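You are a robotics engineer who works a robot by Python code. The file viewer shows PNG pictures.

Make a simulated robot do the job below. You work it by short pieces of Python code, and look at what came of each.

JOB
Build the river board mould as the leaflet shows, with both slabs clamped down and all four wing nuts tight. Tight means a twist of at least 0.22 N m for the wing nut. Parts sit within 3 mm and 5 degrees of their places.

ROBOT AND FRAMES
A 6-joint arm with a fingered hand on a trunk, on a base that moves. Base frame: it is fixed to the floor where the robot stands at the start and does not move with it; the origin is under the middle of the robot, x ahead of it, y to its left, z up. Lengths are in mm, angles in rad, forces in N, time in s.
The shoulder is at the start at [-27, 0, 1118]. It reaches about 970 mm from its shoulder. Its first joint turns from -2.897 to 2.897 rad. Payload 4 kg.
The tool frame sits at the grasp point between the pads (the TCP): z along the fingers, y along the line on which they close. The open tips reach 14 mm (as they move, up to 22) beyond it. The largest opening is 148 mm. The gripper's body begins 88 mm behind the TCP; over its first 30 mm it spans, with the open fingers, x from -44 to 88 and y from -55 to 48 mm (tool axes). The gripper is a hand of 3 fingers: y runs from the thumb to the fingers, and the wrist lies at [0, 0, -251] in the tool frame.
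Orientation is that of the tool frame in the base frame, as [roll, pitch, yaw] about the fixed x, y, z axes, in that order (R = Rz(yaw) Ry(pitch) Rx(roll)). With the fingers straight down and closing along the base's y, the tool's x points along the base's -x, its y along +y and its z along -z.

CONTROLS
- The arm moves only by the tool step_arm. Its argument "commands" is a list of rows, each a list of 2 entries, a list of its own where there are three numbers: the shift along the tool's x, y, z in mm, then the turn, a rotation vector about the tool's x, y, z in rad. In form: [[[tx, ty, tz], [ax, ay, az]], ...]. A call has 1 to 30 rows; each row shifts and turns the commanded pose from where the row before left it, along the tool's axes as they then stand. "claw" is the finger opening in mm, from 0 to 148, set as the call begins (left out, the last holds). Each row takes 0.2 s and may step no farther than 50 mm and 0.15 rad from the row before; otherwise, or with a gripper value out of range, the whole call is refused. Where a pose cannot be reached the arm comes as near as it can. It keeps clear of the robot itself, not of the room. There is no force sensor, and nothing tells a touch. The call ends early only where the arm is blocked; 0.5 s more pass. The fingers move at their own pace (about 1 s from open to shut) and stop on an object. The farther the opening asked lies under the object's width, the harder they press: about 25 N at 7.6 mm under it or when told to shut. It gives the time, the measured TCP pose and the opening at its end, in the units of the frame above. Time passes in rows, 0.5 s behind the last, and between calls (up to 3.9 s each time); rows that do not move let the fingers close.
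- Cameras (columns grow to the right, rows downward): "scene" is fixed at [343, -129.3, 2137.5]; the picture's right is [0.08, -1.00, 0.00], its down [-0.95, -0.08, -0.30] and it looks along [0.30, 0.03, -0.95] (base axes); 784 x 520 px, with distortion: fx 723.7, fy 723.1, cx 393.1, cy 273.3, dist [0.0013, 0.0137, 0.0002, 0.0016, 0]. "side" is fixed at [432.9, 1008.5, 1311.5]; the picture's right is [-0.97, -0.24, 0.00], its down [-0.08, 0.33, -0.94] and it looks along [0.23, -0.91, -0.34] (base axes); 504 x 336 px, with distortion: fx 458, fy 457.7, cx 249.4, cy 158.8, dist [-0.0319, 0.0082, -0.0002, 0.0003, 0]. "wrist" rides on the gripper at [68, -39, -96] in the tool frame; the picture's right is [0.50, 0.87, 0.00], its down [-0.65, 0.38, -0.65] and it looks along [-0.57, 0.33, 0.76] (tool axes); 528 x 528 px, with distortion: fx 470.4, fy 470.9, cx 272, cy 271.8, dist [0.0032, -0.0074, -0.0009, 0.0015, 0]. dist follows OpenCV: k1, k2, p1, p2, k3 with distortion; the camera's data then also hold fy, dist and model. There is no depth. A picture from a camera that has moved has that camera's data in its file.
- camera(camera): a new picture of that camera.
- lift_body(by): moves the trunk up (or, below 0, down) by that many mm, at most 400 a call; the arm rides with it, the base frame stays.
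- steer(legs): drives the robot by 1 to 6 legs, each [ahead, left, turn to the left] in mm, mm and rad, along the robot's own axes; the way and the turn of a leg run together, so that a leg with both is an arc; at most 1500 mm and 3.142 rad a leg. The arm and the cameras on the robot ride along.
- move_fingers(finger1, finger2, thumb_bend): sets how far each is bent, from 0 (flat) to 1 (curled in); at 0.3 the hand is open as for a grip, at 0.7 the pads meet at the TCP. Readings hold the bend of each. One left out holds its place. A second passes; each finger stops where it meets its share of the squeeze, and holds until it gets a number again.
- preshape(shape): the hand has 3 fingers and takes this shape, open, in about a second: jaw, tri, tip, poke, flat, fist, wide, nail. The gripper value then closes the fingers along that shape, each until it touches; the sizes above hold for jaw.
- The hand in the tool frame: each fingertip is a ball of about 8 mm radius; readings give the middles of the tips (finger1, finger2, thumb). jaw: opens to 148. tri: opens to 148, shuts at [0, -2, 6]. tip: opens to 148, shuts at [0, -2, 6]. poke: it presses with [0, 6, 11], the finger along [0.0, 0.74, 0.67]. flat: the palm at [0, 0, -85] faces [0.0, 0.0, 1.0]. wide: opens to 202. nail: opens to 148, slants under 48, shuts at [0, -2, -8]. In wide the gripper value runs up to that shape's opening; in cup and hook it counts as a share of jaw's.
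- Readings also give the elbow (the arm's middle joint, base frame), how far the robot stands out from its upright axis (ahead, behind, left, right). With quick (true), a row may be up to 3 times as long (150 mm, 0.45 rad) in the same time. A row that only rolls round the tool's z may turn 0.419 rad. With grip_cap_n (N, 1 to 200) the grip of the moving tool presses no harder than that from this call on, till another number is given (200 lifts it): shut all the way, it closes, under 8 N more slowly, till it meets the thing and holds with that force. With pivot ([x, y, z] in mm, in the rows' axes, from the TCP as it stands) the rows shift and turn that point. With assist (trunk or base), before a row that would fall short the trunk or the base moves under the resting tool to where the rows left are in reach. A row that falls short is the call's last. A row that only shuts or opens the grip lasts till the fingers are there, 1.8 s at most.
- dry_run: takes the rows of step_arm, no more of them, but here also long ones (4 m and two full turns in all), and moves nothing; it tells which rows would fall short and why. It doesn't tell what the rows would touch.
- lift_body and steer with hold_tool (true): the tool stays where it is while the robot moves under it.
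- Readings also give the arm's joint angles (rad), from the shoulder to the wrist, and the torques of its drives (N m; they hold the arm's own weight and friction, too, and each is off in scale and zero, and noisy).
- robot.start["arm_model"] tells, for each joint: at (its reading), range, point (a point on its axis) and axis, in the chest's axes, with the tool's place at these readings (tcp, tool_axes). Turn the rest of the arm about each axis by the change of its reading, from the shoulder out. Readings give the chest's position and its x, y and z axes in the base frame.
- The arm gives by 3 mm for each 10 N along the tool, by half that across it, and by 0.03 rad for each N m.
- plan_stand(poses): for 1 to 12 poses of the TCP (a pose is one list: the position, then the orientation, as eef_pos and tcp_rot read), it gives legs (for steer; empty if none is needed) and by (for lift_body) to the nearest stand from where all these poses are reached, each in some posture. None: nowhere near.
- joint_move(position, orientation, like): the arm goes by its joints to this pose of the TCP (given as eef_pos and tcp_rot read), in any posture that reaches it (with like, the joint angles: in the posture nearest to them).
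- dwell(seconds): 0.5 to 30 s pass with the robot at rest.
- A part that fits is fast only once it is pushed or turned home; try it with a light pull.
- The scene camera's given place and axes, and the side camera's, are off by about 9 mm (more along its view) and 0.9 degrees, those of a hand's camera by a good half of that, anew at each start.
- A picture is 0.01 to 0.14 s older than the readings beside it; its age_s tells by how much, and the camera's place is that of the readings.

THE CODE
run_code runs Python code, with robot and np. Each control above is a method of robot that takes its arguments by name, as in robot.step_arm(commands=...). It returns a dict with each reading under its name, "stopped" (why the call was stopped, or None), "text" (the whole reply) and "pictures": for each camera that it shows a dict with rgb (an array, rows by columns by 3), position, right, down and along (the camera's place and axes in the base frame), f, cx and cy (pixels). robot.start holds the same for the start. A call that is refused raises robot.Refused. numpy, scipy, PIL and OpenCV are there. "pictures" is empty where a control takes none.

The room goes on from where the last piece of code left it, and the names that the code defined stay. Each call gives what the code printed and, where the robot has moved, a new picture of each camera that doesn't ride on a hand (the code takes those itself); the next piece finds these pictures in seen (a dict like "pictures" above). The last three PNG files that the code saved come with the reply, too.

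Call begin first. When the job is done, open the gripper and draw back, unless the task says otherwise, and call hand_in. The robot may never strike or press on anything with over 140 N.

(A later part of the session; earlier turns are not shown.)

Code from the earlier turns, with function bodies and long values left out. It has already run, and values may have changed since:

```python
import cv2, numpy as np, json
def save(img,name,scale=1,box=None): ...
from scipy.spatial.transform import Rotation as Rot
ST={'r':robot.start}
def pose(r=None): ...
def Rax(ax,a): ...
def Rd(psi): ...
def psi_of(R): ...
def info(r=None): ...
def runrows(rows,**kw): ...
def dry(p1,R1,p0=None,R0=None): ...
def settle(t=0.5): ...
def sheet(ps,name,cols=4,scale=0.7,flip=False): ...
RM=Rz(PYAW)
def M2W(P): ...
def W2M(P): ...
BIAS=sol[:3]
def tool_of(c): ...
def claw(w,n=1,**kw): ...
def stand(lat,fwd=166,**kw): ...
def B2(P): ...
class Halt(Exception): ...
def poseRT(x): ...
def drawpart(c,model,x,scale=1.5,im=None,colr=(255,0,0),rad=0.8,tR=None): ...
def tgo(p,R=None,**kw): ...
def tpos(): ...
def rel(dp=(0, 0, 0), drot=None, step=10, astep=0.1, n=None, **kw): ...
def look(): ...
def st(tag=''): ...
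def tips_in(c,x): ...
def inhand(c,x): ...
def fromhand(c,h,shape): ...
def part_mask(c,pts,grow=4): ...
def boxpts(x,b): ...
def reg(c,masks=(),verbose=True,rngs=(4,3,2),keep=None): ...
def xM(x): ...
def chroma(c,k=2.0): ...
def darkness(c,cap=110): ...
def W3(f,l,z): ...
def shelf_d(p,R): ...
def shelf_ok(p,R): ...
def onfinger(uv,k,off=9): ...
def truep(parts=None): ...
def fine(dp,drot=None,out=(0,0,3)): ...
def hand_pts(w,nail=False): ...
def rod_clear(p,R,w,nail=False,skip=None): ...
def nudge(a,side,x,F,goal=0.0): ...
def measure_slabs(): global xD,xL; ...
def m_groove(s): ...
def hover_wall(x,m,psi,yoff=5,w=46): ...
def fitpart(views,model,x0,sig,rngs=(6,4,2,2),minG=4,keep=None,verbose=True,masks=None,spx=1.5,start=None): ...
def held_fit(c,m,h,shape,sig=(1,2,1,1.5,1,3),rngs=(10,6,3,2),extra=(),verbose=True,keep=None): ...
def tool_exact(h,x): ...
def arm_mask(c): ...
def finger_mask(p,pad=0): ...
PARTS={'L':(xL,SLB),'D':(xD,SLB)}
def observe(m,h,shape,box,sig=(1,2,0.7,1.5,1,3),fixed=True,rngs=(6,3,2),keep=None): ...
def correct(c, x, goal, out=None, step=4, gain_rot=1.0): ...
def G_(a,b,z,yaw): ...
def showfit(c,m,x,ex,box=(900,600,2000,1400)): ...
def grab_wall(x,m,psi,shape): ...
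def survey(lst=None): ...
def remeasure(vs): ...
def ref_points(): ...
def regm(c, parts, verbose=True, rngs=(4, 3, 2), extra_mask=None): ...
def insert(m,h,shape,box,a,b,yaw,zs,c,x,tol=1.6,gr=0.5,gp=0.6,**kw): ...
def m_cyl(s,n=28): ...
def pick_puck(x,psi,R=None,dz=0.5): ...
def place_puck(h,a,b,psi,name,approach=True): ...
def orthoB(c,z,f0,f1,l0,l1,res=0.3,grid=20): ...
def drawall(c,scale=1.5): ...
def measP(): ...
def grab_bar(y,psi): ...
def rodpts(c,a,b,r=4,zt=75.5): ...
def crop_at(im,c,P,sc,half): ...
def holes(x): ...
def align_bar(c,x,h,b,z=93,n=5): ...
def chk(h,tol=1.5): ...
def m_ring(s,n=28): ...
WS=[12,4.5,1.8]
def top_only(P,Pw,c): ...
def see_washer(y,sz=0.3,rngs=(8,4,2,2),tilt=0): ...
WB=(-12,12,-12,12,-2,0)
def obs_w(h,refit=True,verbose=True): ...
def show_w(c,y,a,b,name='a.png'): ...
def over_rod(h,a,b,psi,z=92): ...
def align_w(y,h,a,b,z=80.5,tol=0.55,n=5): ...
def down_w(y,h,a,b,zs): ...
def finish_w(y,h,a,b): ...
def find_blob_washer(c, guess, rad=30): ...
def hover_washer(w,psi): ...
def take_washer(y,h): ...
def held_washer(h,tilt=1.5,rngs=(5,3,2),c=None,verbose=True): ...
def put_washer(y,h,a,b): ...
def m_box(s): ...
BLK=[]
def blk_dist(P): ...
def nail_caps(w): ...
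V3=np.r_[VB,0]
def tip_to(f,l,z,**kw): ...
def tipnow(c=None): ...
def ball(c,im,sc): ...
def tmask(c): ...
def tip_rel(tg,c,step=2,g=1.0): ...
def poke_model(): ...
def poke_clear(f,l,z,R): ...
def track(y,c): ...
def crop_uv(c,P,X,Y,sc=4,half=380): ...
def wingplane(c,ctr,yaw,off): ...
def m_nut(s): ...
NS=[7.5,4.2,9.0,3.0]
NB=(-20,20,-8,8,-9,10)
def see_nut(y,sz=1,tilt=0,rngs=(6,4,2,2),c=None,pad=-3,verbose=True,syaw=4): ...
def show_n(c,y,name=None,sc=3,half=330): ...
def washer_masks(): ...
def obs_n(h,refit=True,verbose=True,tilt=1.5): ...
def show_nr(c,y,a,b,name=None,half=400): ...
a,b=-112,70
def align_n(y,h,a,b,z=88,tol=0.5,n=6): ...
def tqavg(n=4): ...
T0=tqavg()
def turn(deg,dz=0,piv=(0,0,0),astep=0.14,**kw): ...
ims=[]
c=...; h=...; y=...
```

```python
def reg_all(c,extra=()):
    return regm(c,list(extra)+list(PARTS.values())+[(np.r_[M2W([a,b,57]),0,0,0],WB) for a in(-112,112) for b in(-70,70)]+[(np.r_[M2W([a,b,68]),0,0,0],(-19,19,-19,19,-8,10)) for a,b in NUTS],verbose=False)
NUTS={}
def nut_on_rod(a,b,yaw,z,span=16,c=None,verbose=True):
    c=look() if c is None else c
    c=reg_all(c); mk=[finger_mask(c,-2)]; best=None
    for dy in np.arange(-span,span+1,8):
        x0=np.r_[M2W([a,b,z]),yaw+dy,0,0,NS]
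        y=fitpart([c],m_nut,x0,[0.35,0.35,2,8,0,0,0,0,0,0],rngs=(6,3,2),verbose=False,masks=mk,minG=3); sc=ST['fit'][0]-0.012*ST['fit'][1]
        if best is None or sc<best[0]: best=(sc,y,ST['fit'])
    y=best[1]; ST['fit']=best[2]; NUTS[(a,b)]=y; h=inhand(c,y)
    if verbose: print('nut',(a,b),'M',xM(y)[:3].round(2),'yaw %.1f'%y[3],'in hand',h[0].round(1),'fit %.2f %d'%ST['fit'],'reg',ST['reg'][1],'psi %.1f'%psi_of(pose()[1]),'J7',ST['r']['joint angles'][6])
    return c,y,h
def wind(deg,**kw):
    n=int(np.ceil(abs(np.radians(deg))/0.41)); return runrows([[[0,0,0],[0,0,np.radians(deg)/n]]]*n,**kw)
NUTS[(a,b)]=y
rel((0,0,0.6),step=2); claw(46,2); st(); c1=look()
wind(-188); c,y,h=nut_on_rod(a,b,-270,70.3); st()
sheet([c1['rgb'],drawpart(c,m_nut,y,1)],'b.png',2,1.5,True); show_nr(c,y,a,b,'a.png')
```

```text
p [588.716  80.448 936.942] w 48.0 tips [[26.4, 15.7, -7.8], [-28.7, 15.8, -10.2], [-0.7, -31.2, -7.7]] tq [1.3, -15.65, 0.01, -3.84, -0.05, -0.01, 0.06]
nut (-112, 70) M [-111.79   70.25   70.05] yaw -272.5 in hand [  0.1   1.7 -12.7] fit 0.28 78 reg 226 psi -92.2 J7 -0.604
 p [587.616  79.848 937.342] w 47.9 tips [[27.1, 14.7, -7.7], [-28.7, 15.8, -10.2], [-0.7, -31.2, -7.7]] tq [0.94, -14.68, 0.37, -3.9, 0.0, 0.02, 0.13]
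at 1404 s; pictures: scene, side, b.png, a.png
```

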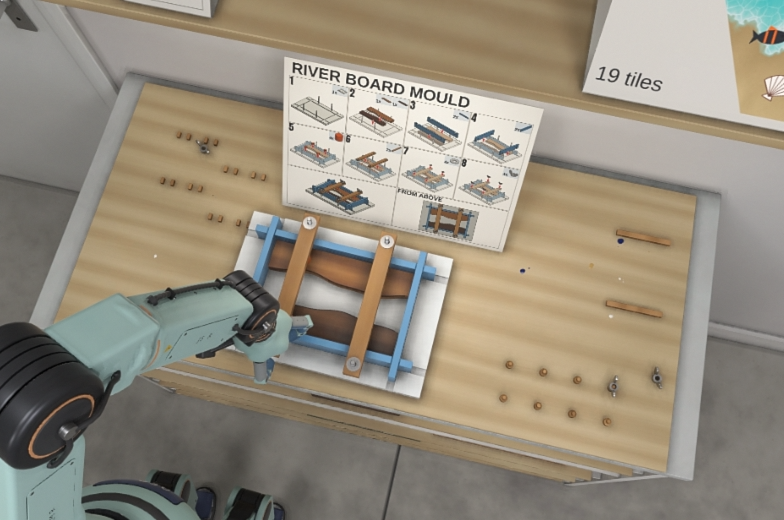

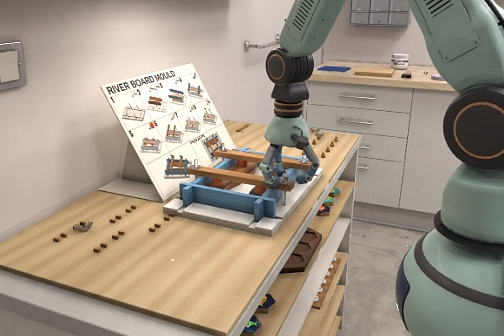

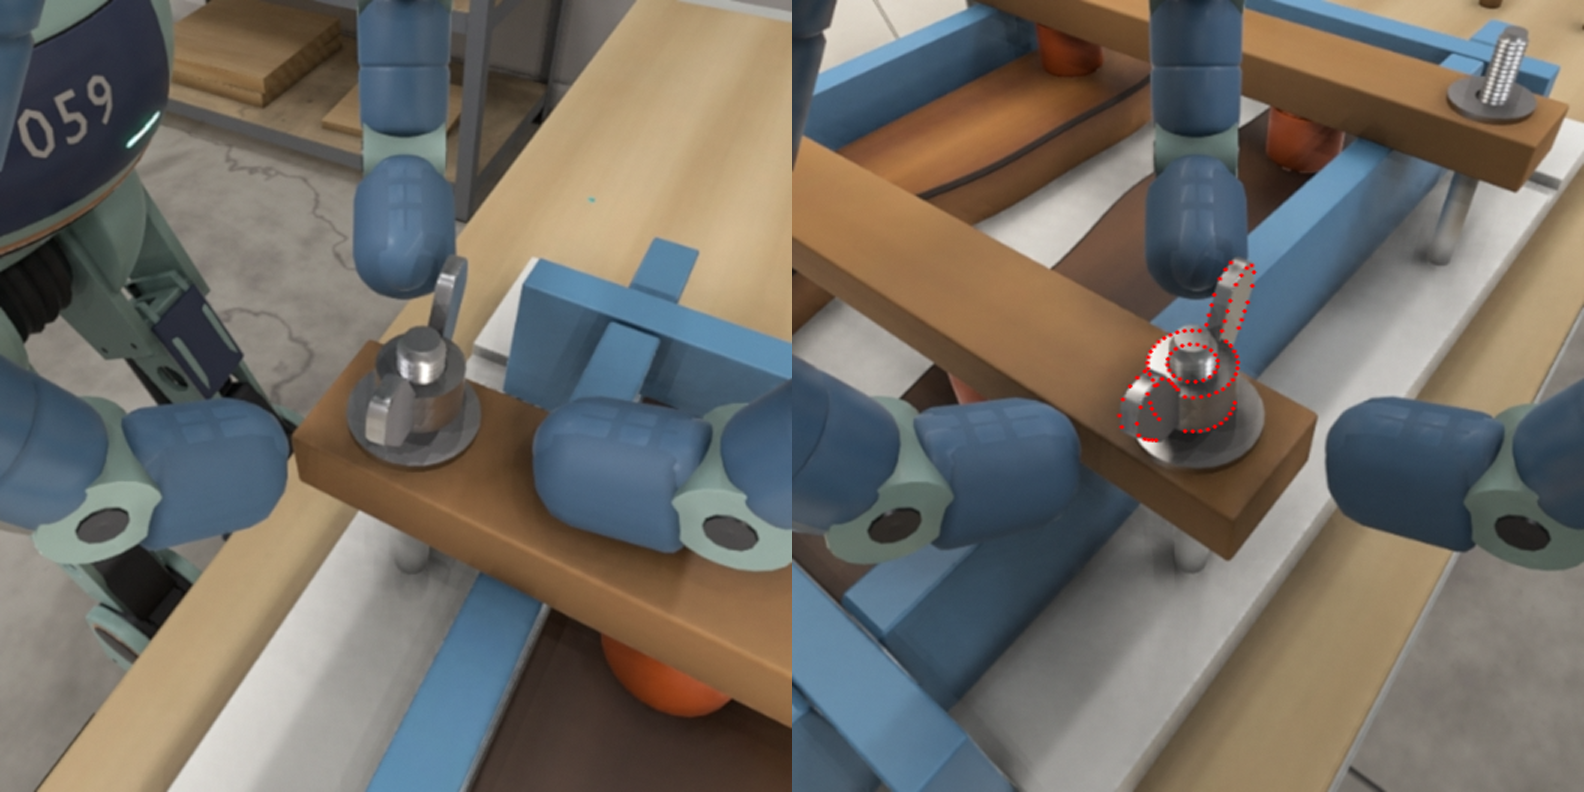

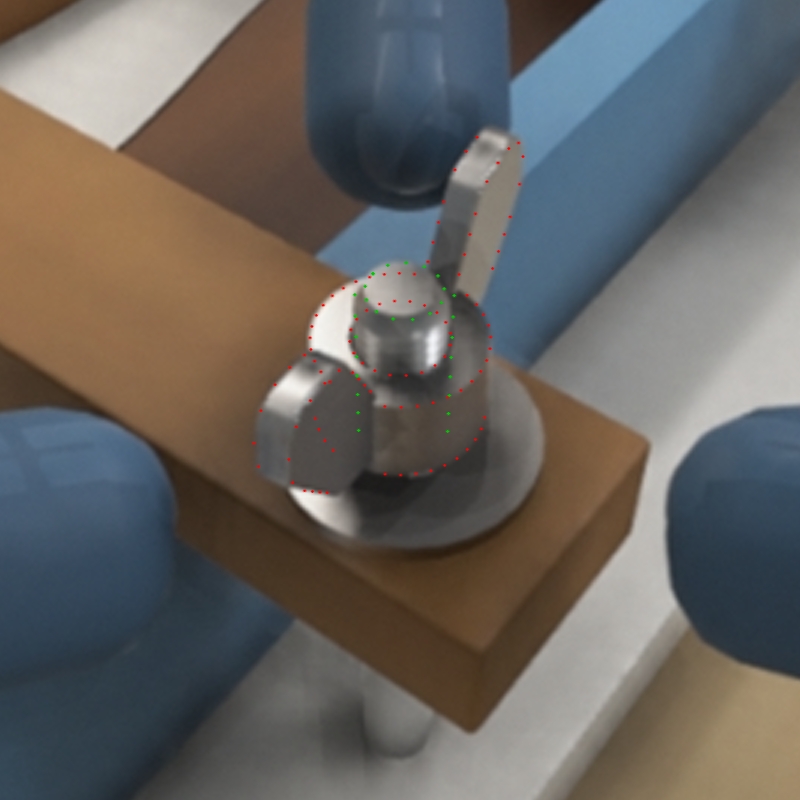

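```python
J70=0.085
def psi_now():
    # unwrapped tool heading from the last joint
    q=ST['r']['joint angles']; p=psi_of(pose()[1]); est=np.degrees(ST['r']['robot x, y, heading'][2]-q[0]-q[6])-90
    return p+360*np.round((est-p)/360)
def seat_hand(c,y,psi,hz=-10.5,off=(0,-0.5)):
    # from a registered picture: turn to psi and centre on the rod
    pt,Rt=tool_of(c); d=psi_now()-psi
    if abs(d)>1: wind(d)
    goal=y[:3]-Rd(psi)@np.r_[off,hz]; e=goal-pt
    if np.linalg.norm(e)>0.5: rel(e,step=3)
def stroke(a,b,y,c,deg=188,cap=8,lim=0.14,lo=-60,hi=25,chunk=47,hz=-10.5,back=None):
    psi=y[3]+180*np.floor((hi-y[3])/180); yaw0=y[3]
    seat_hand(c,y,psi,hz); claw(24,1,grip_cap_n=cap); claw(0,2); done=0; hit=False; L=[]
    while done<deg-0.5:
        d=min(chunk,deg-done); turn(d,1.25*d/360,astep=0.21); done+=d; t=ST['r']['joint torques'][6]-J70
        if t>lim*0.7: t=(t+tqavg(2)[6]*2-2*J70)/3
        L.append(round(t,2))
        if t>lim: hit=True; break
    print('  turned',done,'torque',L,'tips',ST['r']['fingertips'])
    if hit: turn(-6)
    claw(46,2); nyaw=yaw0-done+(8 if not hit else 20)
    npsi=nyaw+180*np.floor((hi-nyaw)/180); wind(psi_now()-(npsi if back is None else back))
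    c,y,h=nut_on_rod(a,b,nyaw,W2M(y[:3])[2]-1.25*done/360,span=16); print('  nut turned %.0f'%(yaw0-y[3]))
    return c,y,hit
print(psi_now())
c,y,hit=stroke(a,b,y,c,deg=106)
for i in range(3):
    if hit: break
    c,y,hit=stroke(a,b,y,c)
show_nr(c,y,a,b,'a.png')
```

```text
-92.22312892743159
  turned 106 torque [0.0, 0.0, 0.03] tips [[10.4, 5.9, -9.2], [-10.9, 7.4, -8.1], [0.0, -13.0, -8.1]]
nut (-112, 70) M [-112.15   70.22   70.2 ] yaw -375.7 in hand [  1.3  -0.5 -11.5] fit 0.26 84 reg 281 psi -10.5 J7 -2.032
  nut turned 103
  turned 188 torque [0.01, -0.07, 0.01, -0.05] tips [[10.9, 6.7, -9.1], [-9.3, 6.2, -8.0], [-0.1, -15.0, -9.6]]
nut (-112, 70) M [-112.14   70.2    69.74] yaw -559.2 in hand [-0.5 -0.2 -9.2] fit 0.30 85 reg 257 psi -15.8 J7 -1.937
  nut turned 184
  turned 188 torque [0.06, -0.04, 0.01, -0.01] tips [[9.5, 6.8, -7.3], [-11.9, 8.3, -9.3], [0.0, -14.1, -8.9]]
nut (-112, 70) M [-112.11   70.27   69.04] yaw -742.6 in hand [ 0.3 -0.4 -9.8] fit 0.36 90 reg 233 psi -19.7 J7 -1.869
  nut turned 183
  turned 188 torque [0.02, 0.02, 0.01, np.float64(0.05)] tips [[9.6, 7.2, -8.2], [-11.4, 7.6, -7.6], [0.0, -14.6, -8.0]]
nut (-112, 70) M [-112.12   70.3    68.4 ] yaw -926.0 in hand [ -0.1  -0.7 -10.6] fit 0.36 86 reg 280 psi -22.7 J7 -1.817
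  nut turned 183
at 1453 s; pictures: scene, side, a.png
```

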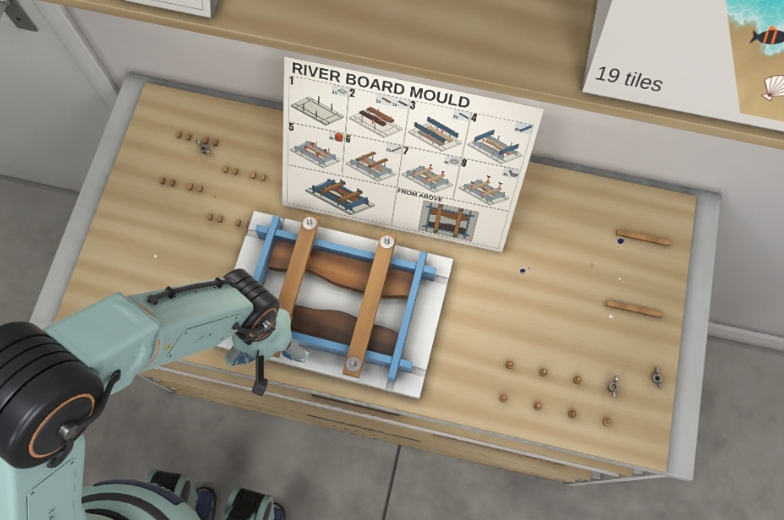

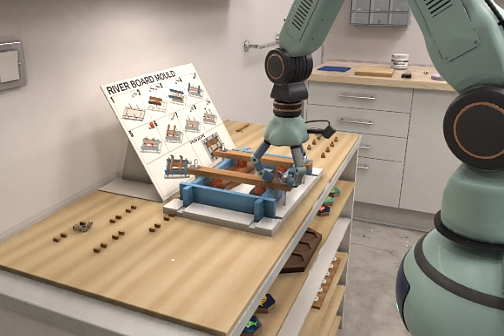

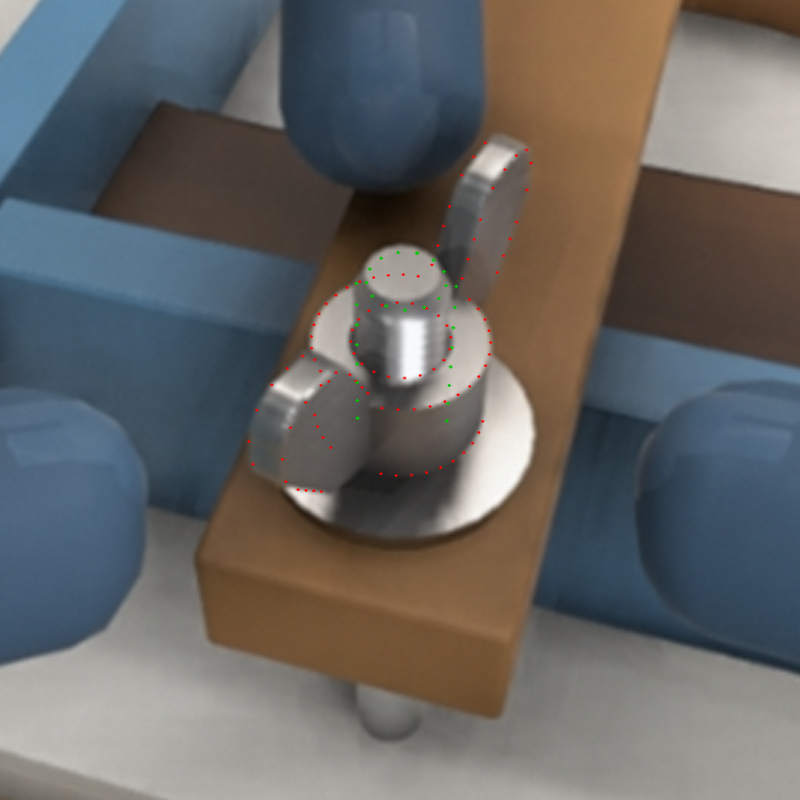

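```python
for i in range(3):
    if hit: break
    c,y,hit=stroke(a,b,y,c,deg=184)
show_nr(c,y,a,b,'a.png')
yw=fitpart([c],m_ring,np.r_[M2W([a,b,57]),0,0,0,WS],[0.5,0.5,1,0,0,0,0,0,0],rngs=(5,3,2),masks=[finger_mask(c)|part_mask(c,boxpts(y,NB))],keep=top_only); print(xM(yw))
```

```text
turned 184 torque [-0.05, -0.03, 0.09, -0.01] tips [[9.3, 7.0, -7.7], [-9.5, 7.3, -7.4], [-0.4, -14.2, -9.2]]
nut (-112, 70) M [-112.13   70.19   67.78] yaw -1102.8 in hand [ 0.2 -0.4 -9.4] fit 0.38 79 reg 258 psi -22.1 J7 -1.827
  nut turned 177
  turned 184 torque [0.02, 0.02, -0.01, -0.1] tips [[8.0, 6.6, -7.6], [-12.6, 8.3, -8.4], [-0.4, -13.3, -9.3]]
nut (-112, 70) M [-112.1    70.17   66.96] yaw -1283.2 in hand [-0.2 -0.6 -9.9] fit 0.37 82 reg 244 psi -19.0 J7 -1.873
  nut turned 180
  turned 184 torque [0.0, 0.03, 0.02, 0.01] tips [[11.0, 5.6, -10.0], [-11.4, 7.4, -8.4], [0.1, -13.9, -7.9]]
nut (-112, 70) M [-112.01   69.99   66.69] yaw -1462.7 in hand [ -0.   -0.4 -10.2] fit 0.34 85 reg 255 psi -18.8 J7 -1.88
  nut turned 180
fit [590.77  80.33 936.2    0.     0.     0.    12.     4.5    1.8 ] med 0.43 px n [7] sd [0.43 0.31 0.68]
[-111.981   69.427   56.778   10.117    0.       0.   ]
at 1489 s; pictures: scene, side, a.png
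```

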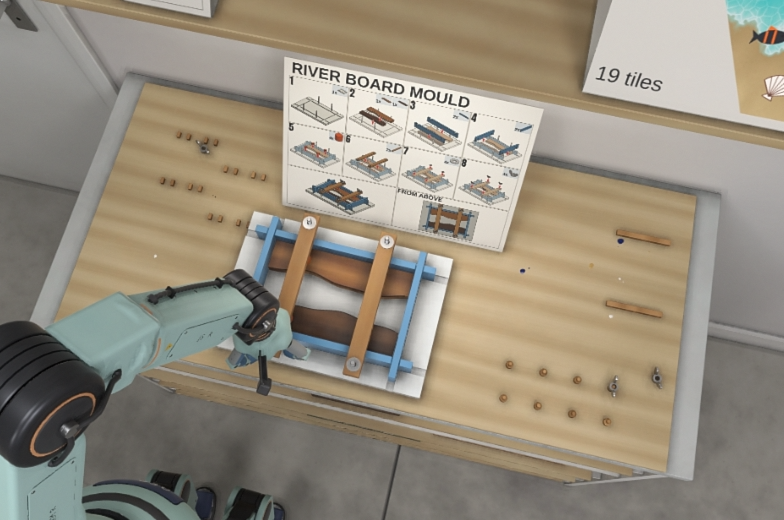

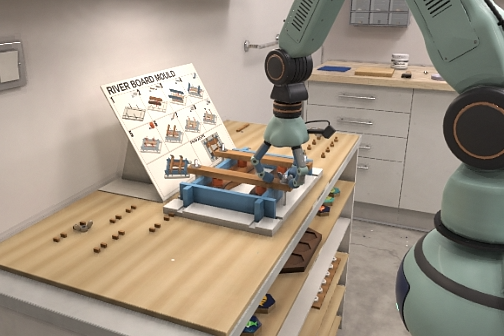

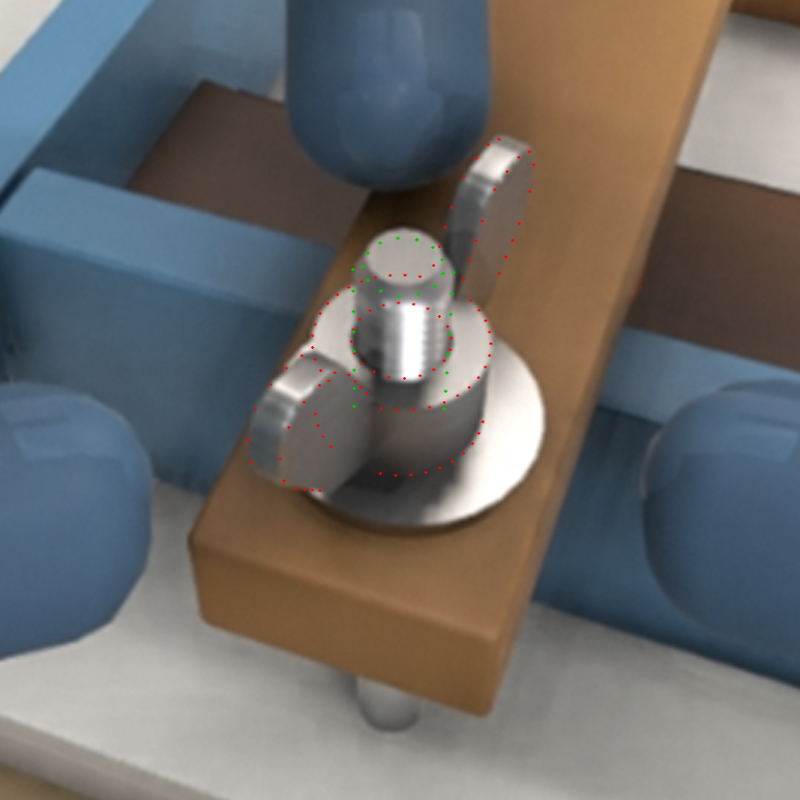

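```python
rel((0,0,35),step=8); tgo(np.r_[tpos()[:2],1000],step=20); tgo(W3(640,300,1000),Rd(-131),step=30)
stand(405,222)
R2_=Rax(V3,-2)@Rd(-131); print(dry(W3(927,405,866)-BIAS,R2_).split('\n')[0])
tgo(W3(800,405,960),R2_,step=30); tgo(W3(920,408,925),R2_,step=20); tgo(W3(926,406,898),R2_,step=10); info()
c=look(); best=None
for yw in(35,43,51,59):
    y=fitpart([c],m_nut,np.r_[W3(927,405.5,872.2),yw,0,0,NS],[2,2,0.5,6,0,0,0,0,0,0],rngs=(7,4,2),masks=[finger_mask(c,-2)],minG=3,verbose=False); sc=ST['fit'][0]-0.012*ST['fit'][1]
    if best is None or sc<best[0]: best=(sc,y,ST['fit'])
y=best[1]; print(B2(y[:3]),y[3],best[2])
im=drawpart(c,m_nut,y,2)
for yb in BLK[:4]:
    k=fitpart([c],m_box,yb,[2,2,0,0,0,0,0,0,0],rngs=(5,3,2),verbose=False); print(B2(k[:3])-B2(yb[:3]),ST['fit']); im=drawpart(c,m_box,yb,2,im)
save(im[::-1,::-1],'a.png')
```

```text
stand: fwd 224 lat 404 head -0.132
every row is in reach
t 1501.2 p [972.4 276.  898.5] psi -131.2 z [ 0.036 -0.004 -0.999] w 48.0 q [-0.002, 1.166, 0.0, 0.625, 0.0, 1.21, 0.585] base [278.1, 369.0, -0.132] trunk [-297.0, 20.0]
[926.722 405.524 872.299] 47.87964562985399 (np.float64(0.24391713621373812), 96)
[0. 0. 0.] (9, 0)
[-0.523 -0.475  0.   ] (np.float64(0.6356517549329953), 42)
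[-0.396 -0.999  0.   ] (np.float64(0.572886535061589), 19)
[-0.837 -0.634  0.   ] (np.float64(0.27559273458395595), 25)
at 1502 s; pictures: scene, side, a.png
```

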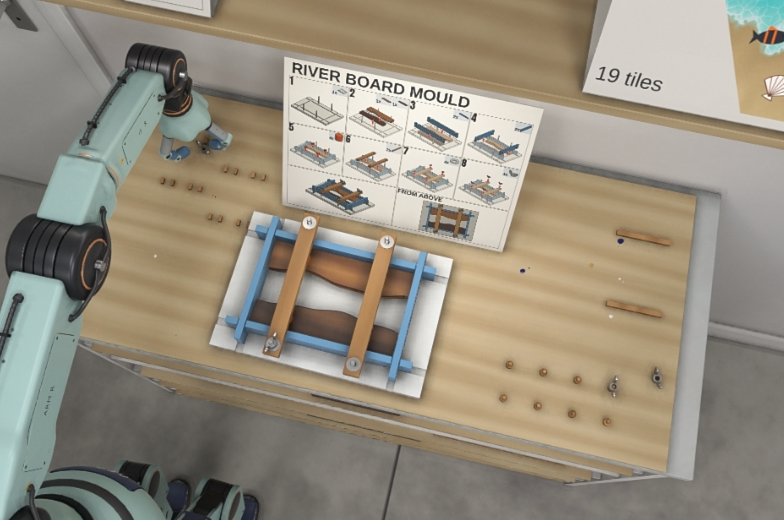

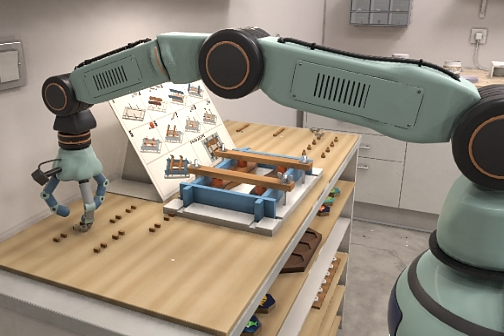

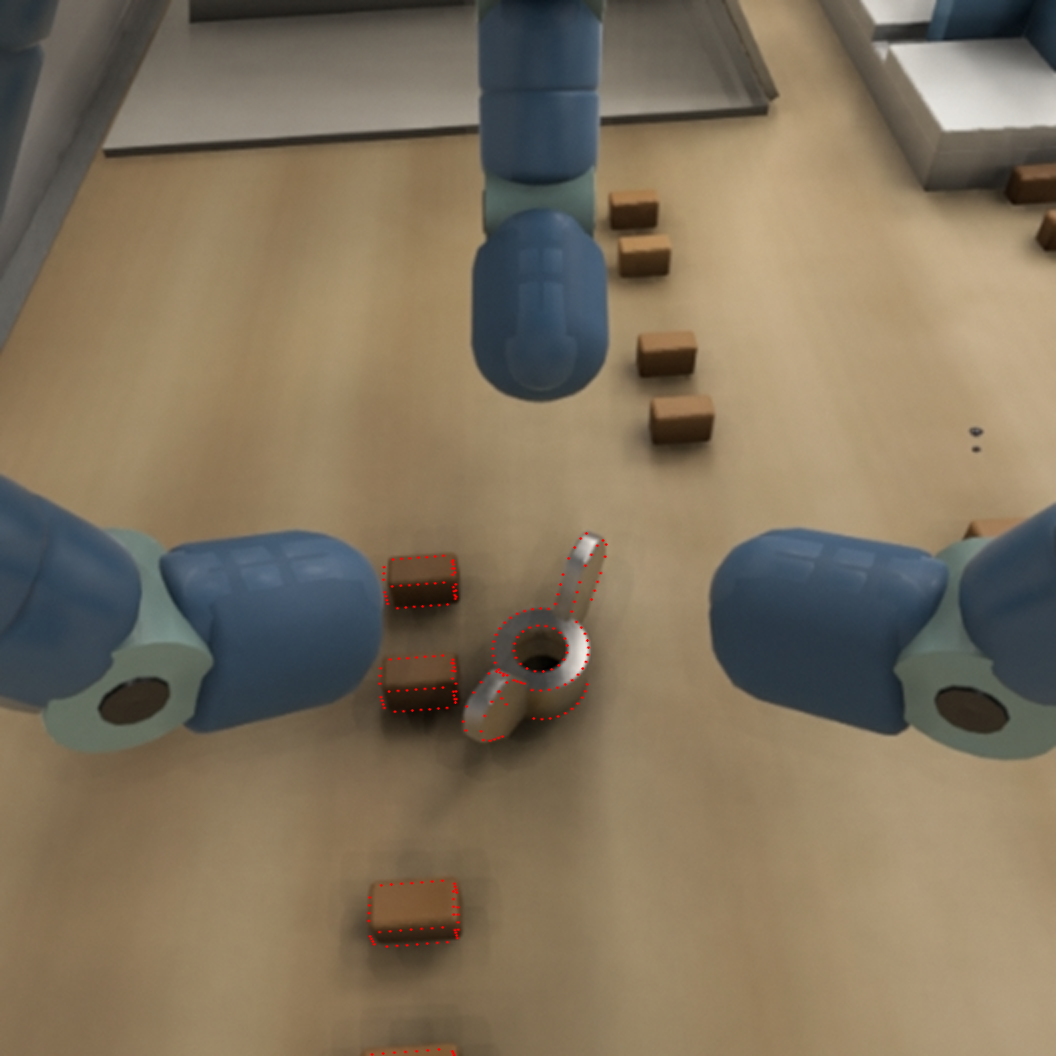

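```python
claw(32,2); rel((0,0,0),(0,0,-1)); c,y,h=see_nut(y)
rel(pose()[1]@(h[0]-[0,-0.5,6]),step=5); c,y,h=see_nut(y)
rel(pose()[1]@((h[0]-[0,-0.5,-6.5])*[.8,.8,1]),step=3); c,y,h=see_nut(y); ims=[show_n(c,y,half=260)]; tq0=ST['r']['joint torques'][1]
dirn=pose()[1]@[0,-1,0]; dirn[2]=0
rel(dirn*4,step=1.5); c,y,h=see_nut(y,tilt=3); ims.append(show_n(c,y,half=260))
claw(24,2); c,y,h=see_nut(y,tilt=3,rngs=(10,6,3,2)); ims.append(show_n(c,y,half=260)); print(B2(y[:3]))
sheet(ims,'a.png',3,1,True)
```

```text
nut in hand [-0.8   0.71 25.86] ypr [-0.3  1.2  1.8] z 872.2 fit 0.19 98 tips [[20.0, 11.0, -7.5], [-20.0, 12.2, -8.5], [0.1, -23.5, -7.8]] tq -28.01
nut in hand [-0.37 -1.17  5.99] ypr [-0.3  1.2  1.8] z 872.5 fit 0.25 94 tips [[20.0, 11.0, -7.5], [-20.0, 12.2, -8.5], [0.1, -23.5, -7.8]] tq -28.09
nut in hand [ 0.49 -0.52 -5.53] ypr [-0.1  1.3  1.9] z 872.8 fit 0.25 91 tips [[21.1, 11.6, -9.4], [-20.0, 12.2, -8.5], [0.1, -23.5, -7.8]] tq -25.3
nut in hand [ 1.06  2.25 -6.75] ypr [1.6 1.3 2.1] z 872.6 fit 0.20 80 tips [[22.2, 11.2, -6.7], [-21.0, 12.2, -8.1], [0.1, -23.5, -7.8]] tq -27.49
nut in hand [ 3.    1.33 -5.71] ypr [ 4.9 -0.5  3.4] z 872.3 fit 0.56 29 tips [[16.1, 10.4, -9.4], [-17.4, 9.8, -7.9], [0.4, -20.0, -8.1]] tq -26.55
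[925.751 407.969 872.337]
at 1511 s; pictures: scene, side, a.png
```

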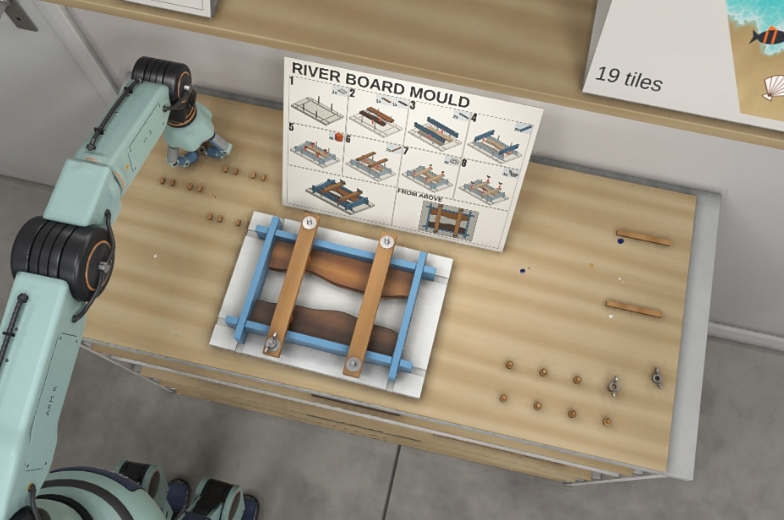

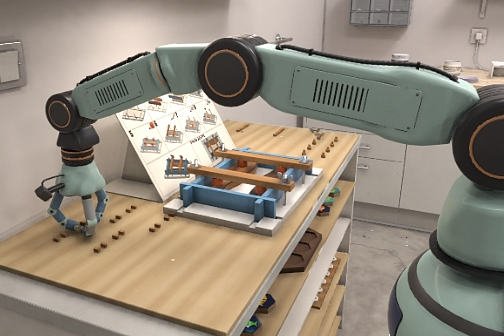

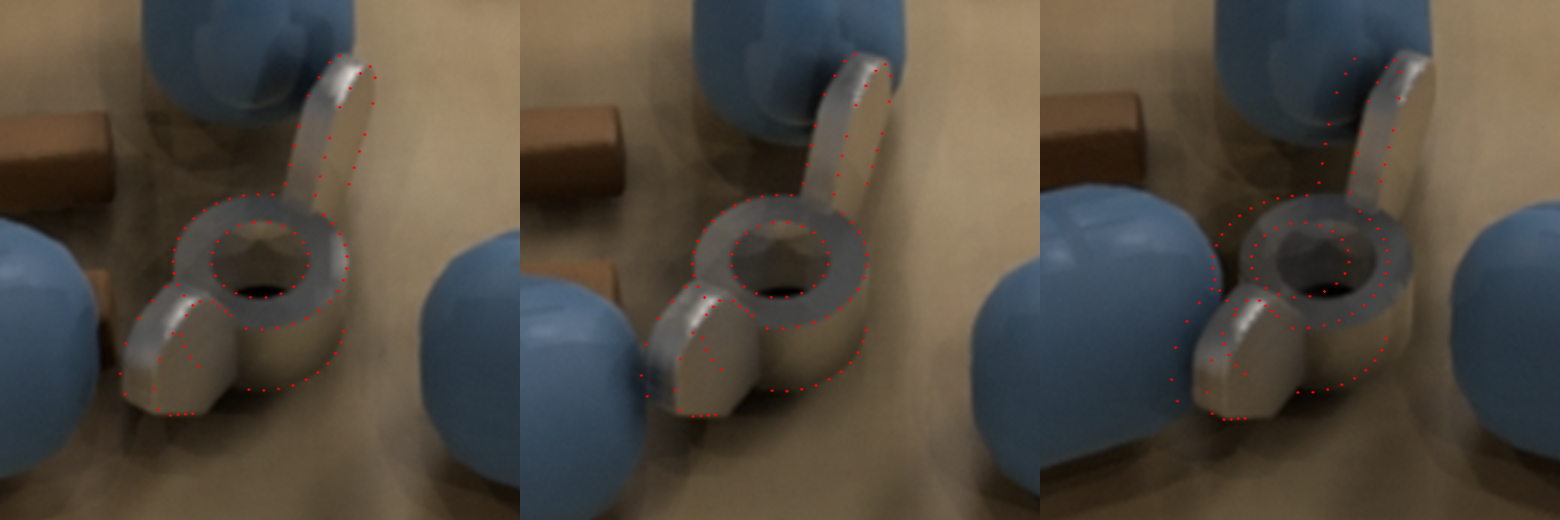

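```python
def refind(y,c=None,tilt=2,sz=0.7,offs=((0,0),(0,-2.5),(0,2.5),(2.5,0),(-2.5,0)),yaws=(0,)):
    c=look() if c is None else c; pt,Rt=tool_of(c); best=None
    for o in offs:
        for dy in yaws:
            s=y.copy(); s[:3]+=Rt@np.r_[o,0]; s[3]+=dy
            try: _,k,h=see_nut(s,sz=sz,tilt=tilt,c=c,verbose=False)
            except Exception: continue
            sc=ST['fit'][0]-0.012*ST['fit'][1]
            if best is None or sc<best[0]: best=(sc,k)
    return see_nut(best[1],sz=sz,tilt=tilt,c=c,rngs=(3,2))
y[4:6]=0; c,y,h=refind(y,c); ims=[show_n(c,y,half=260)]
for i in range(3):
    rel(dirn*4+pose()[1]@[np.clip(h[0][0]*0.5,-1.5,1.5),0,0],step=1.5); c=look(); c,y,h=refind(fromhand(c,h,NS),c); ims.append(show_n(c,y,half=260)); print(B2(y[:3]),y[3:6].round(1))
    if abs(y[4:6]).max()>8: break
sheet(ims,'a.png',4,0.75,True)
```

```text
nut in hand [ 1.94 -0.61 -5.82] ypr [1.7 1.  2.3] z 872.4 fit 0.25 77 tips [[16.1, 10.4, -9.4], [-17.4, 9.8, -7.9], [0.4, -20.0, -8.1]] tq -26.55
nut in hand [ 0.3   0.67 -6.11] ypr [-0.5  0.9  2. ] z 873.0 fit 0.28 80 tips [[18.6, 10.0, -9.0], [-17.4, 9.8, -7.9], [0.4, -20.0, -8.1]] tq -27.77
[920.392 409.411 872.959] [47.9 -0.3  0.3]
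nut in hand [-0.08  0.68 -6.64] ypr [-0.4  1.   2. ] z 871.4 fit 0.19 77 tips [[18.6, 10.0, -9.0], [-17.4, 9.8, -7.9], [0.4, -20.0, -8.1]] tq -27.46
[916.845 411.658 871.392] [47.9 -0.2  0.2]
nut in hand [ 0.17  0.7  -7.08] ypr [-0.2  0.8  1.9] z 872.7 fit 0.27 77 tips [[18.6, 10.0, -9.0], [-17.4, 9.8, -7.9], [0.4, -20.0, -8.1]] tq -26.81
[914.951 414.367 872.683] [48.2 -0.4  0.1]
at 1520 s; pictures: scene, side, a.png
```

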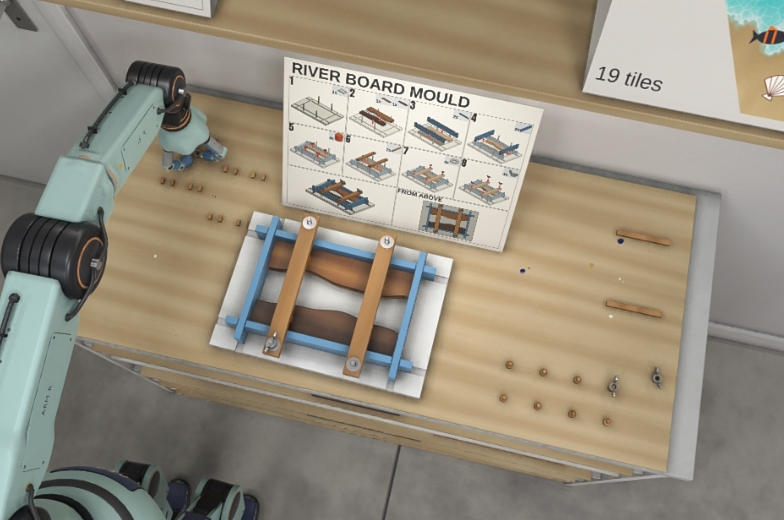

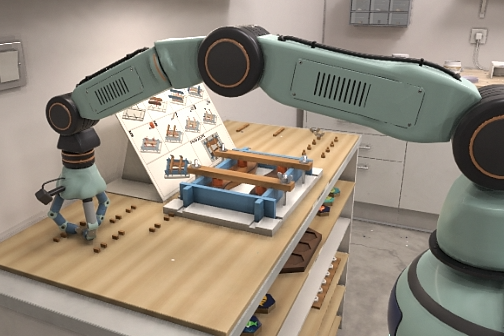

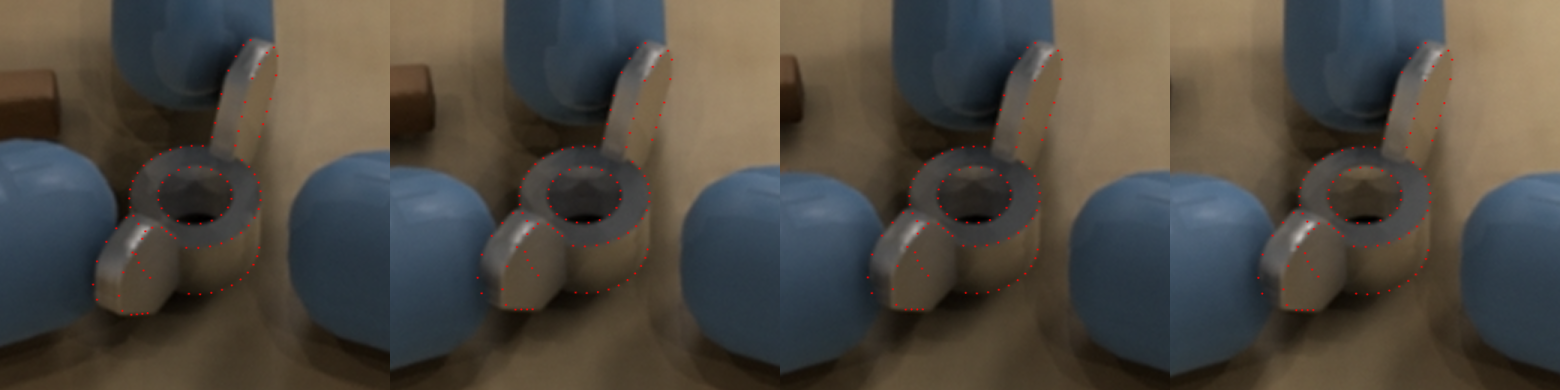

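```python
def take_nut(y,h,zt=-11.6):
    tq0=ST['r']['joint torques'][1]
    rel(pose()[1]@((h[0]-[0,-1.2,zt+1.3])*[.8,.8,1]),step=2.5); c,y,h=see_nut(y)
    for i in range(4):
        if ST['r']['joint torques'][1]-tq0>1.0 or h[0][2]<zt+0.4: break
        rel(pose()[1]@np.r_[np.clip((h[0][:2]-[0,-1.2])*.5,-.5,.5),0.9],step=2); c,y,h=see_nut(y)
    if ST['r']['joint torques'][1]-tq0>1.5: rel((0,0,0.9),step=2)
    claw(22,1,grip_cap_n=8); claw(0,2); st()
    rel((0,0,10),step=4); c=look(); s=fromhand(c,(np.array([-0.3,-1.8,h[0][2]]),h[1]),NS); c,y,h=refind(s,c,tilt=2,sz=1,offs=((0,0),(1,0),(-1,0)),yaws=(0,4,-4)); show_n(c,y,'b.png'); return c,y,h
claw(30,2); dr=Rot.from_matrix(Rd(y[3]-180)@pose()[1].T).as_rotvec(); print(np.degrees(dr)); rel(-dirn*1.5,np.degrees(dr)*0.9); y[4:6]=0; c,y,h=see_nut(y); info()
c,y,h=take_nut(y,h)
```

```text
[ 0.268  2.109 -0.242]
nut in hand [ 0.26 -0.99 -6.85] ypr [-0.3  0.  -0. ] z 872.5 fit 0.28 83 tips [[18.4, 10.5, -8.0], [-20.1, 12.3, -7.8], [0.4, -22.8, -7.2]] tq -27.83
t 1521.5 p [963.8 284.3 866.2] psi -131.9 z [-0.001  0.001 -1.   ] w 29.1 q [-0.012, 1.215, 0.0, 0.618, 0.0, 1.204, 0.609] base [278.1, 369.0, -0.132] trunk [-297.0, 20.0]
nut in hand [  0.14  -0.76 -10.42] ypr [-0.2 -0.  -0.1] z 872.9 fit 0.29 80 tips [[18.4, 10.5, -8.0], [-20.1, 12.3, -7.8], [0.4, -22.8, -7.2]] tq -27.97
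nut in hand [ -0.35  -1.6  -11.57] ypr [-0.3  0.  -0. ] z 872.9 fit 0.23 80 tips [[18.4, 10.5, -8.0], [-20.1, 12.3, -7.8], [0.4, -22.8, -7.2]] tq -28.13
 p [964.716 283.248 860.942] w 12.9 tips [[9.9, 5.7, -9.1], [-11.4, 6.7, -8.9], [-0.5, -13.2, -9.6]] tq [0.42, -28.1, 0.45, -6.3, 0.1, 0.06, 0.04]
nut in hand [ -1.25  -0.97 -11.5 ] ypr [ 2.  -1.  -0.8] z 882.9 fit 0.28 23 tips [[9.9, 5.7, -9.1], [-11.4, 6.7, -8.9], [-0.5, -13.2, -9.6]] tq -27.58
at 1528 s; pictures: scene, side, b.png
```

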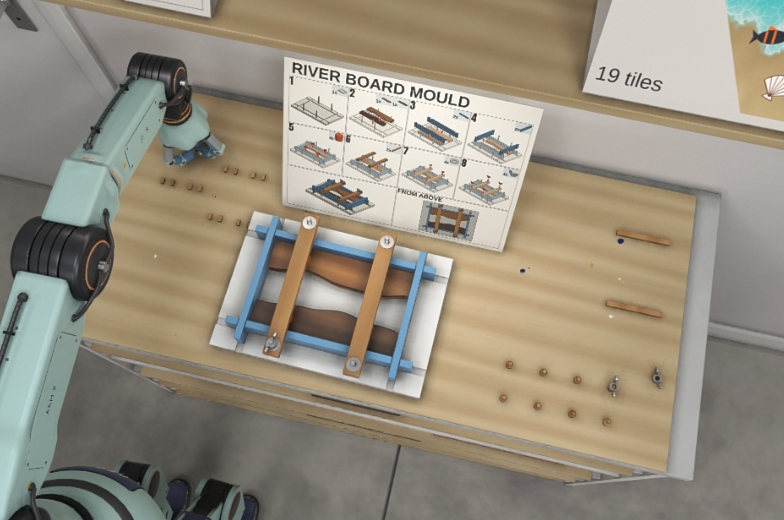

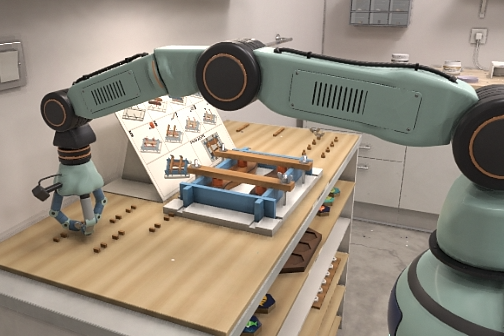

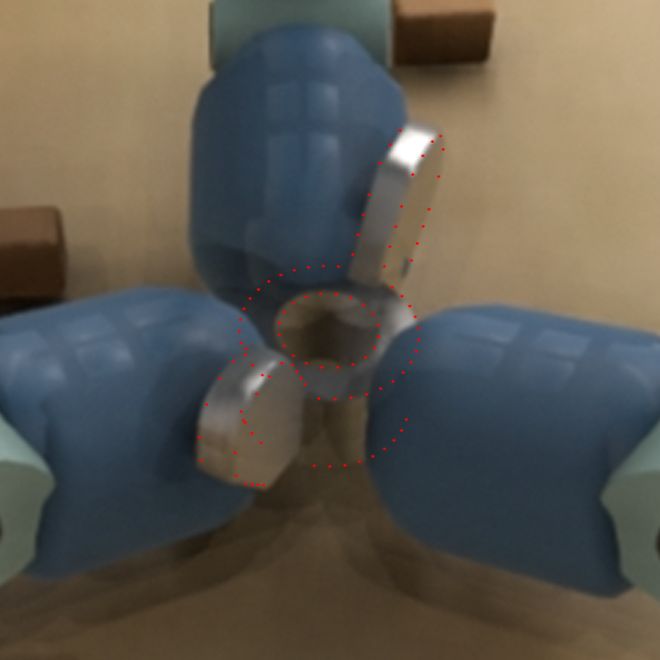

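```python
rel((0,0,32),step=8); tgo(W3(800,400,950),Rd(-131),step=15); tgo(W3(680,380,1005),Rd(-110),step=20)
stand(160,212)
def hover_nut(h,a,b,psi):
    Rt=Rd(psi); P_=M2W([a,b,110])-Rt@h[0]; tgo(np.r_[P_[:2],1003],Rt,step=25); tgo(P_,Rt,step=12)
    c=look(); c=reg_all(c,[(fromhand(c,h,NS),NB)]); c,y,h=refind(fromhand(c,h,NS),c,tilt=1.5,offs=((0,0),(1,0),(-1,0),(0,1),(0,-1)),yaws=(0,4,-4)); print(xM(y)); show_nr(c,y,a,b,'a.png'); info(); return c,y,h
a,b=112,70
c,y,h=hover_nut(h,a,b,-110)
```

```text
stand: fwd 214 lat 157 head -0.135
nut in hand [ -0.4   -1.43 -11.46] ypr [-0.4  0.1  0.1] z 989.5 fit 0.55 38 tips [[11.0, 5.6, -8.4], [-11.0, 6.7, -9.4], [-0.2, -15.3, -9.1]] tq -22.96
[112.708  71.131 110.114  79.735   0.142   0.052]
t 1539.5 p [811.4  42.4 979.2] psi -110.0 z [-0.    -0.002 -1.   ] w 12.3 q [0.01, 0.689, 0.0, 1.353, 0.0, 0.997, 0.202] base [233.2, 126.1, -0.135] trunk [-297.0, 20.0]
at 1539 s; pictures: scene, side, a.png
```

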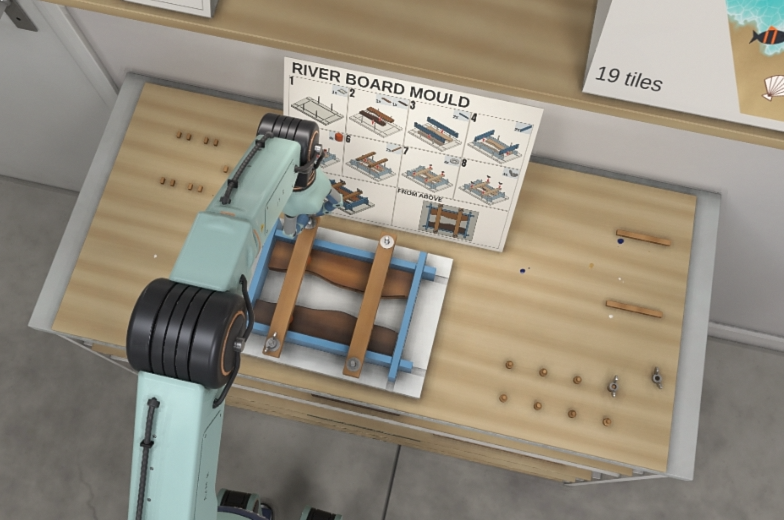

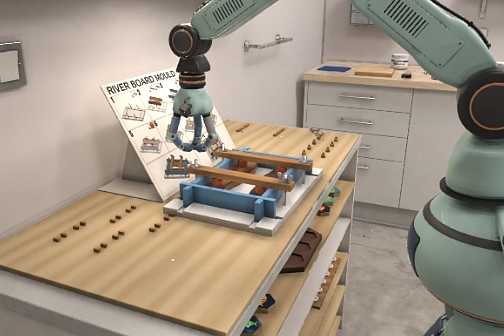

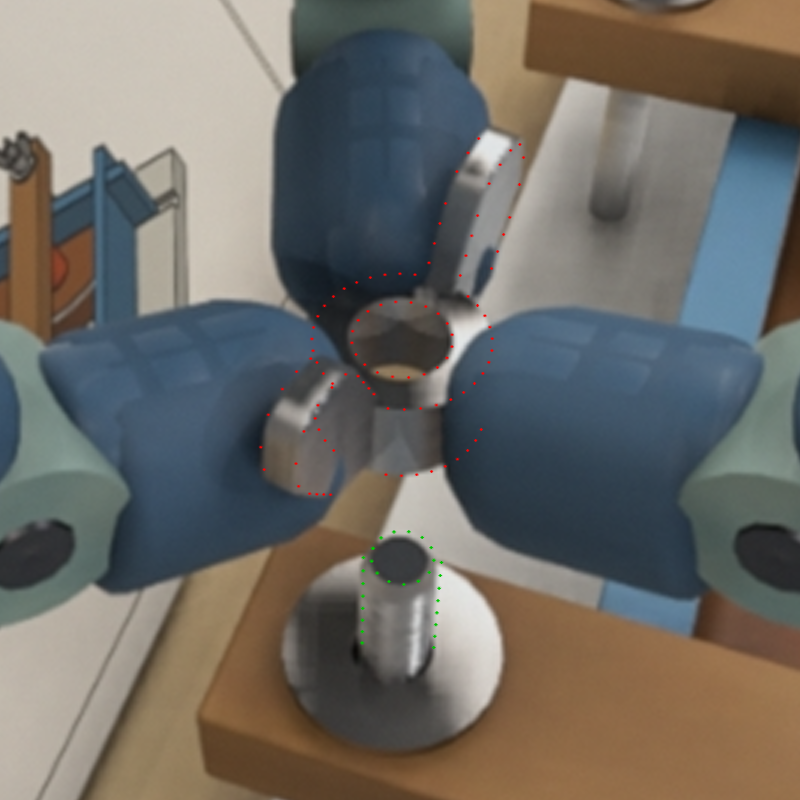

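```python
def start_nut(y,h,a,b,lever,back):
    c,y,h=align_n(y,h,a,b); T0=tqavg(3); hz0=h[0][2]
    for z in(85,83,81,78,75,73):
        e=np.array([a,b,z])-xM(y)[:3]; e[:2]=np.clip(e[:2]*.5,-.5,.5); rel(RM@e,step=2); c,y,h=obs_n(h)
        if ST['r']['joint torques'][1]-T0[1]>4*lever or h[0][2]<hz0-1.3 or abs(y[4:6]).max()>4: show_nr(c,y,a,b,'a.png'); raise Halt('held up')
    for i in range(6):
        e=np.array([a,b])-xM(y)[:2]; rel(RM@np.r_[np.clip(e*.5,-.5,.5),-1.1],step=2); c,y,h=obs_n(h)
        if (tqavg(2)[1]-T0[1])>2.8*lever: break
    show_nr(c,y,a,b,'b.png'); z0=xM(y)[2]; yaw0=y[3]
    deg=min(190,np.degrees(2.8-ST['r']['joint angles'][6])); piv=(h[0][0],h[0][1],0); L=[]
    for i in range(3): turn(deg/3,1.25*deg/3/360,piv); L.append(round(ST['r']['joint torques'][6]-J70,2))
    print('turned',deg,L,'force',(ST['r']['joint torques'][1]-T0[1])/lever)
    NUTS[(a,b)]=y; rel((0,0,0.6),step=2); claw(46,2); wind(psi_now()-back)
    c,y,h=nut_on_rod(a,b,yaw0-deg+8,z0-0.6); show_nr(c,y,a,b,'a.png'); return c,y
c,y=start_nut(y,h,a,b,0.6,-135)
```

```text
M [111.97  71.09  87.52  80.23   0.01   0.12] hand [ -0.34  -1.47 -11.43] fit 0.38 35 reg [ 1.   0.1 -0.2] 175 tq -23.22 0.07 w 12.3 J7 0.202
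M [111.96  69.33  88.03  80.76  -0.29   0.13] hand [ -0.51  -1.45 -11.41] fit 0.30 37 reg [0.  0.4 0.1] 171 tq -22.91 0.08 w 12.3 J7 0.201
M [111.94  70.21  87.73  80.85  -0.42   0.33] hand [ -0.46  -1.49 -11.42] fit 0.30 37 reg [0.7 0.9 0.5] 174 tq -22.9 0.09 w 12.3 J7 0.202
M [111.93  70.41  85.24  80.82  -0.56   0.45] hand [ -0.49  -1.46 -11.41] fit 0.33 36 reg [0.6 0.4 0.3] 178 tq -23.32 0.05 w 12.3 J7 0.202
M [112.02  69.81  83.2   80.8   -0.95   0.15] hand [ -0.43  -1.5  -11.43] fit 0.24 38 reg [0.9 0.5 0. ] 172 tq -23.12 -0.02 w 12.4 J7 0.201
M [112.32  69.95  81.47  80.37  -1.16   0.77] hand [ -0.55  -1.18 -11.58] fit 0.23 28 reg [0.9 0.2 0.1] 171 tq -22.96 0.14 w 12.2 J7 0.201
M [112.22  70.27  78.07  80.04  -0.96   0.99] hand [ -0.4   -1.25 -11.63] fit 0.16 31 reg [ 1.5 -0.   0.2] 171 tq -22.96 0.06 w 12.3 J7 0.202
M [112.24  69.95  74.62  79.84  -0.79   1.15] hand [ -0.34  -1.29 -11.7 ] fit 0.29 30 reg [1.2 0.4 0.2] 170 tq -23.51 0.0 w 12.3 J7 0.202
M [111.48  70.86  73.48  80.24  -0.2    0.97] hand [  0.09  -1.5  -11.7 ] fit 0.49 36 reg [ 0.7  0.1 -0.2] 174 tq -22.31 0.1 w 13.0 J7 0.202
M [111.89  69.88  72.06  80.26   0.07   0.61] hand [  0.06  -1.61 -11.69] fit 0.37 31 reg [ 0.5  0.2 -0.2] 162 tq -22.99 0.11 w 12.7 J7 0.201
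M [112.12  69.47  70.66  80.3    0.24   0.49] hand [  0.17  -1.6  -11.65] fit 0.32 29 reg [ 1.2 -0.1 -0.6] 156 tq -23.02 -0.01 w 12.7 J7 0.201
M [112.2   69.12  70.29  80.51   0.39   0.49] hand [ -0.46  -1.2  -11.71] fit 0.25 22 reg [ 1.2 -0.2 -0.6] 152 tq -21.64 0.05 w 12.6 J7 0.202
M [112.08  70.02  70.25  80.4    0.62   0.38] hand [ -1.08  -1.13 -11.75] fit 0.25 25 reg [ 1.2  0.5 -0.2] 166 tq -20.97 0.14 w 13.0 J7 0.202
turned 148.85443517498786 [0.02, 0.07, -0.03] force 1.9666666666666663
nut (112, 70) M [112.1   70.16  69.92] yaw -74.9 in hand [  2.5  -0.6 -12.2] fit 0.33 83 reg 154 psi -134.9 J7 0.632
at 1577 s; pictures: scene, side, b.png, a.png
```

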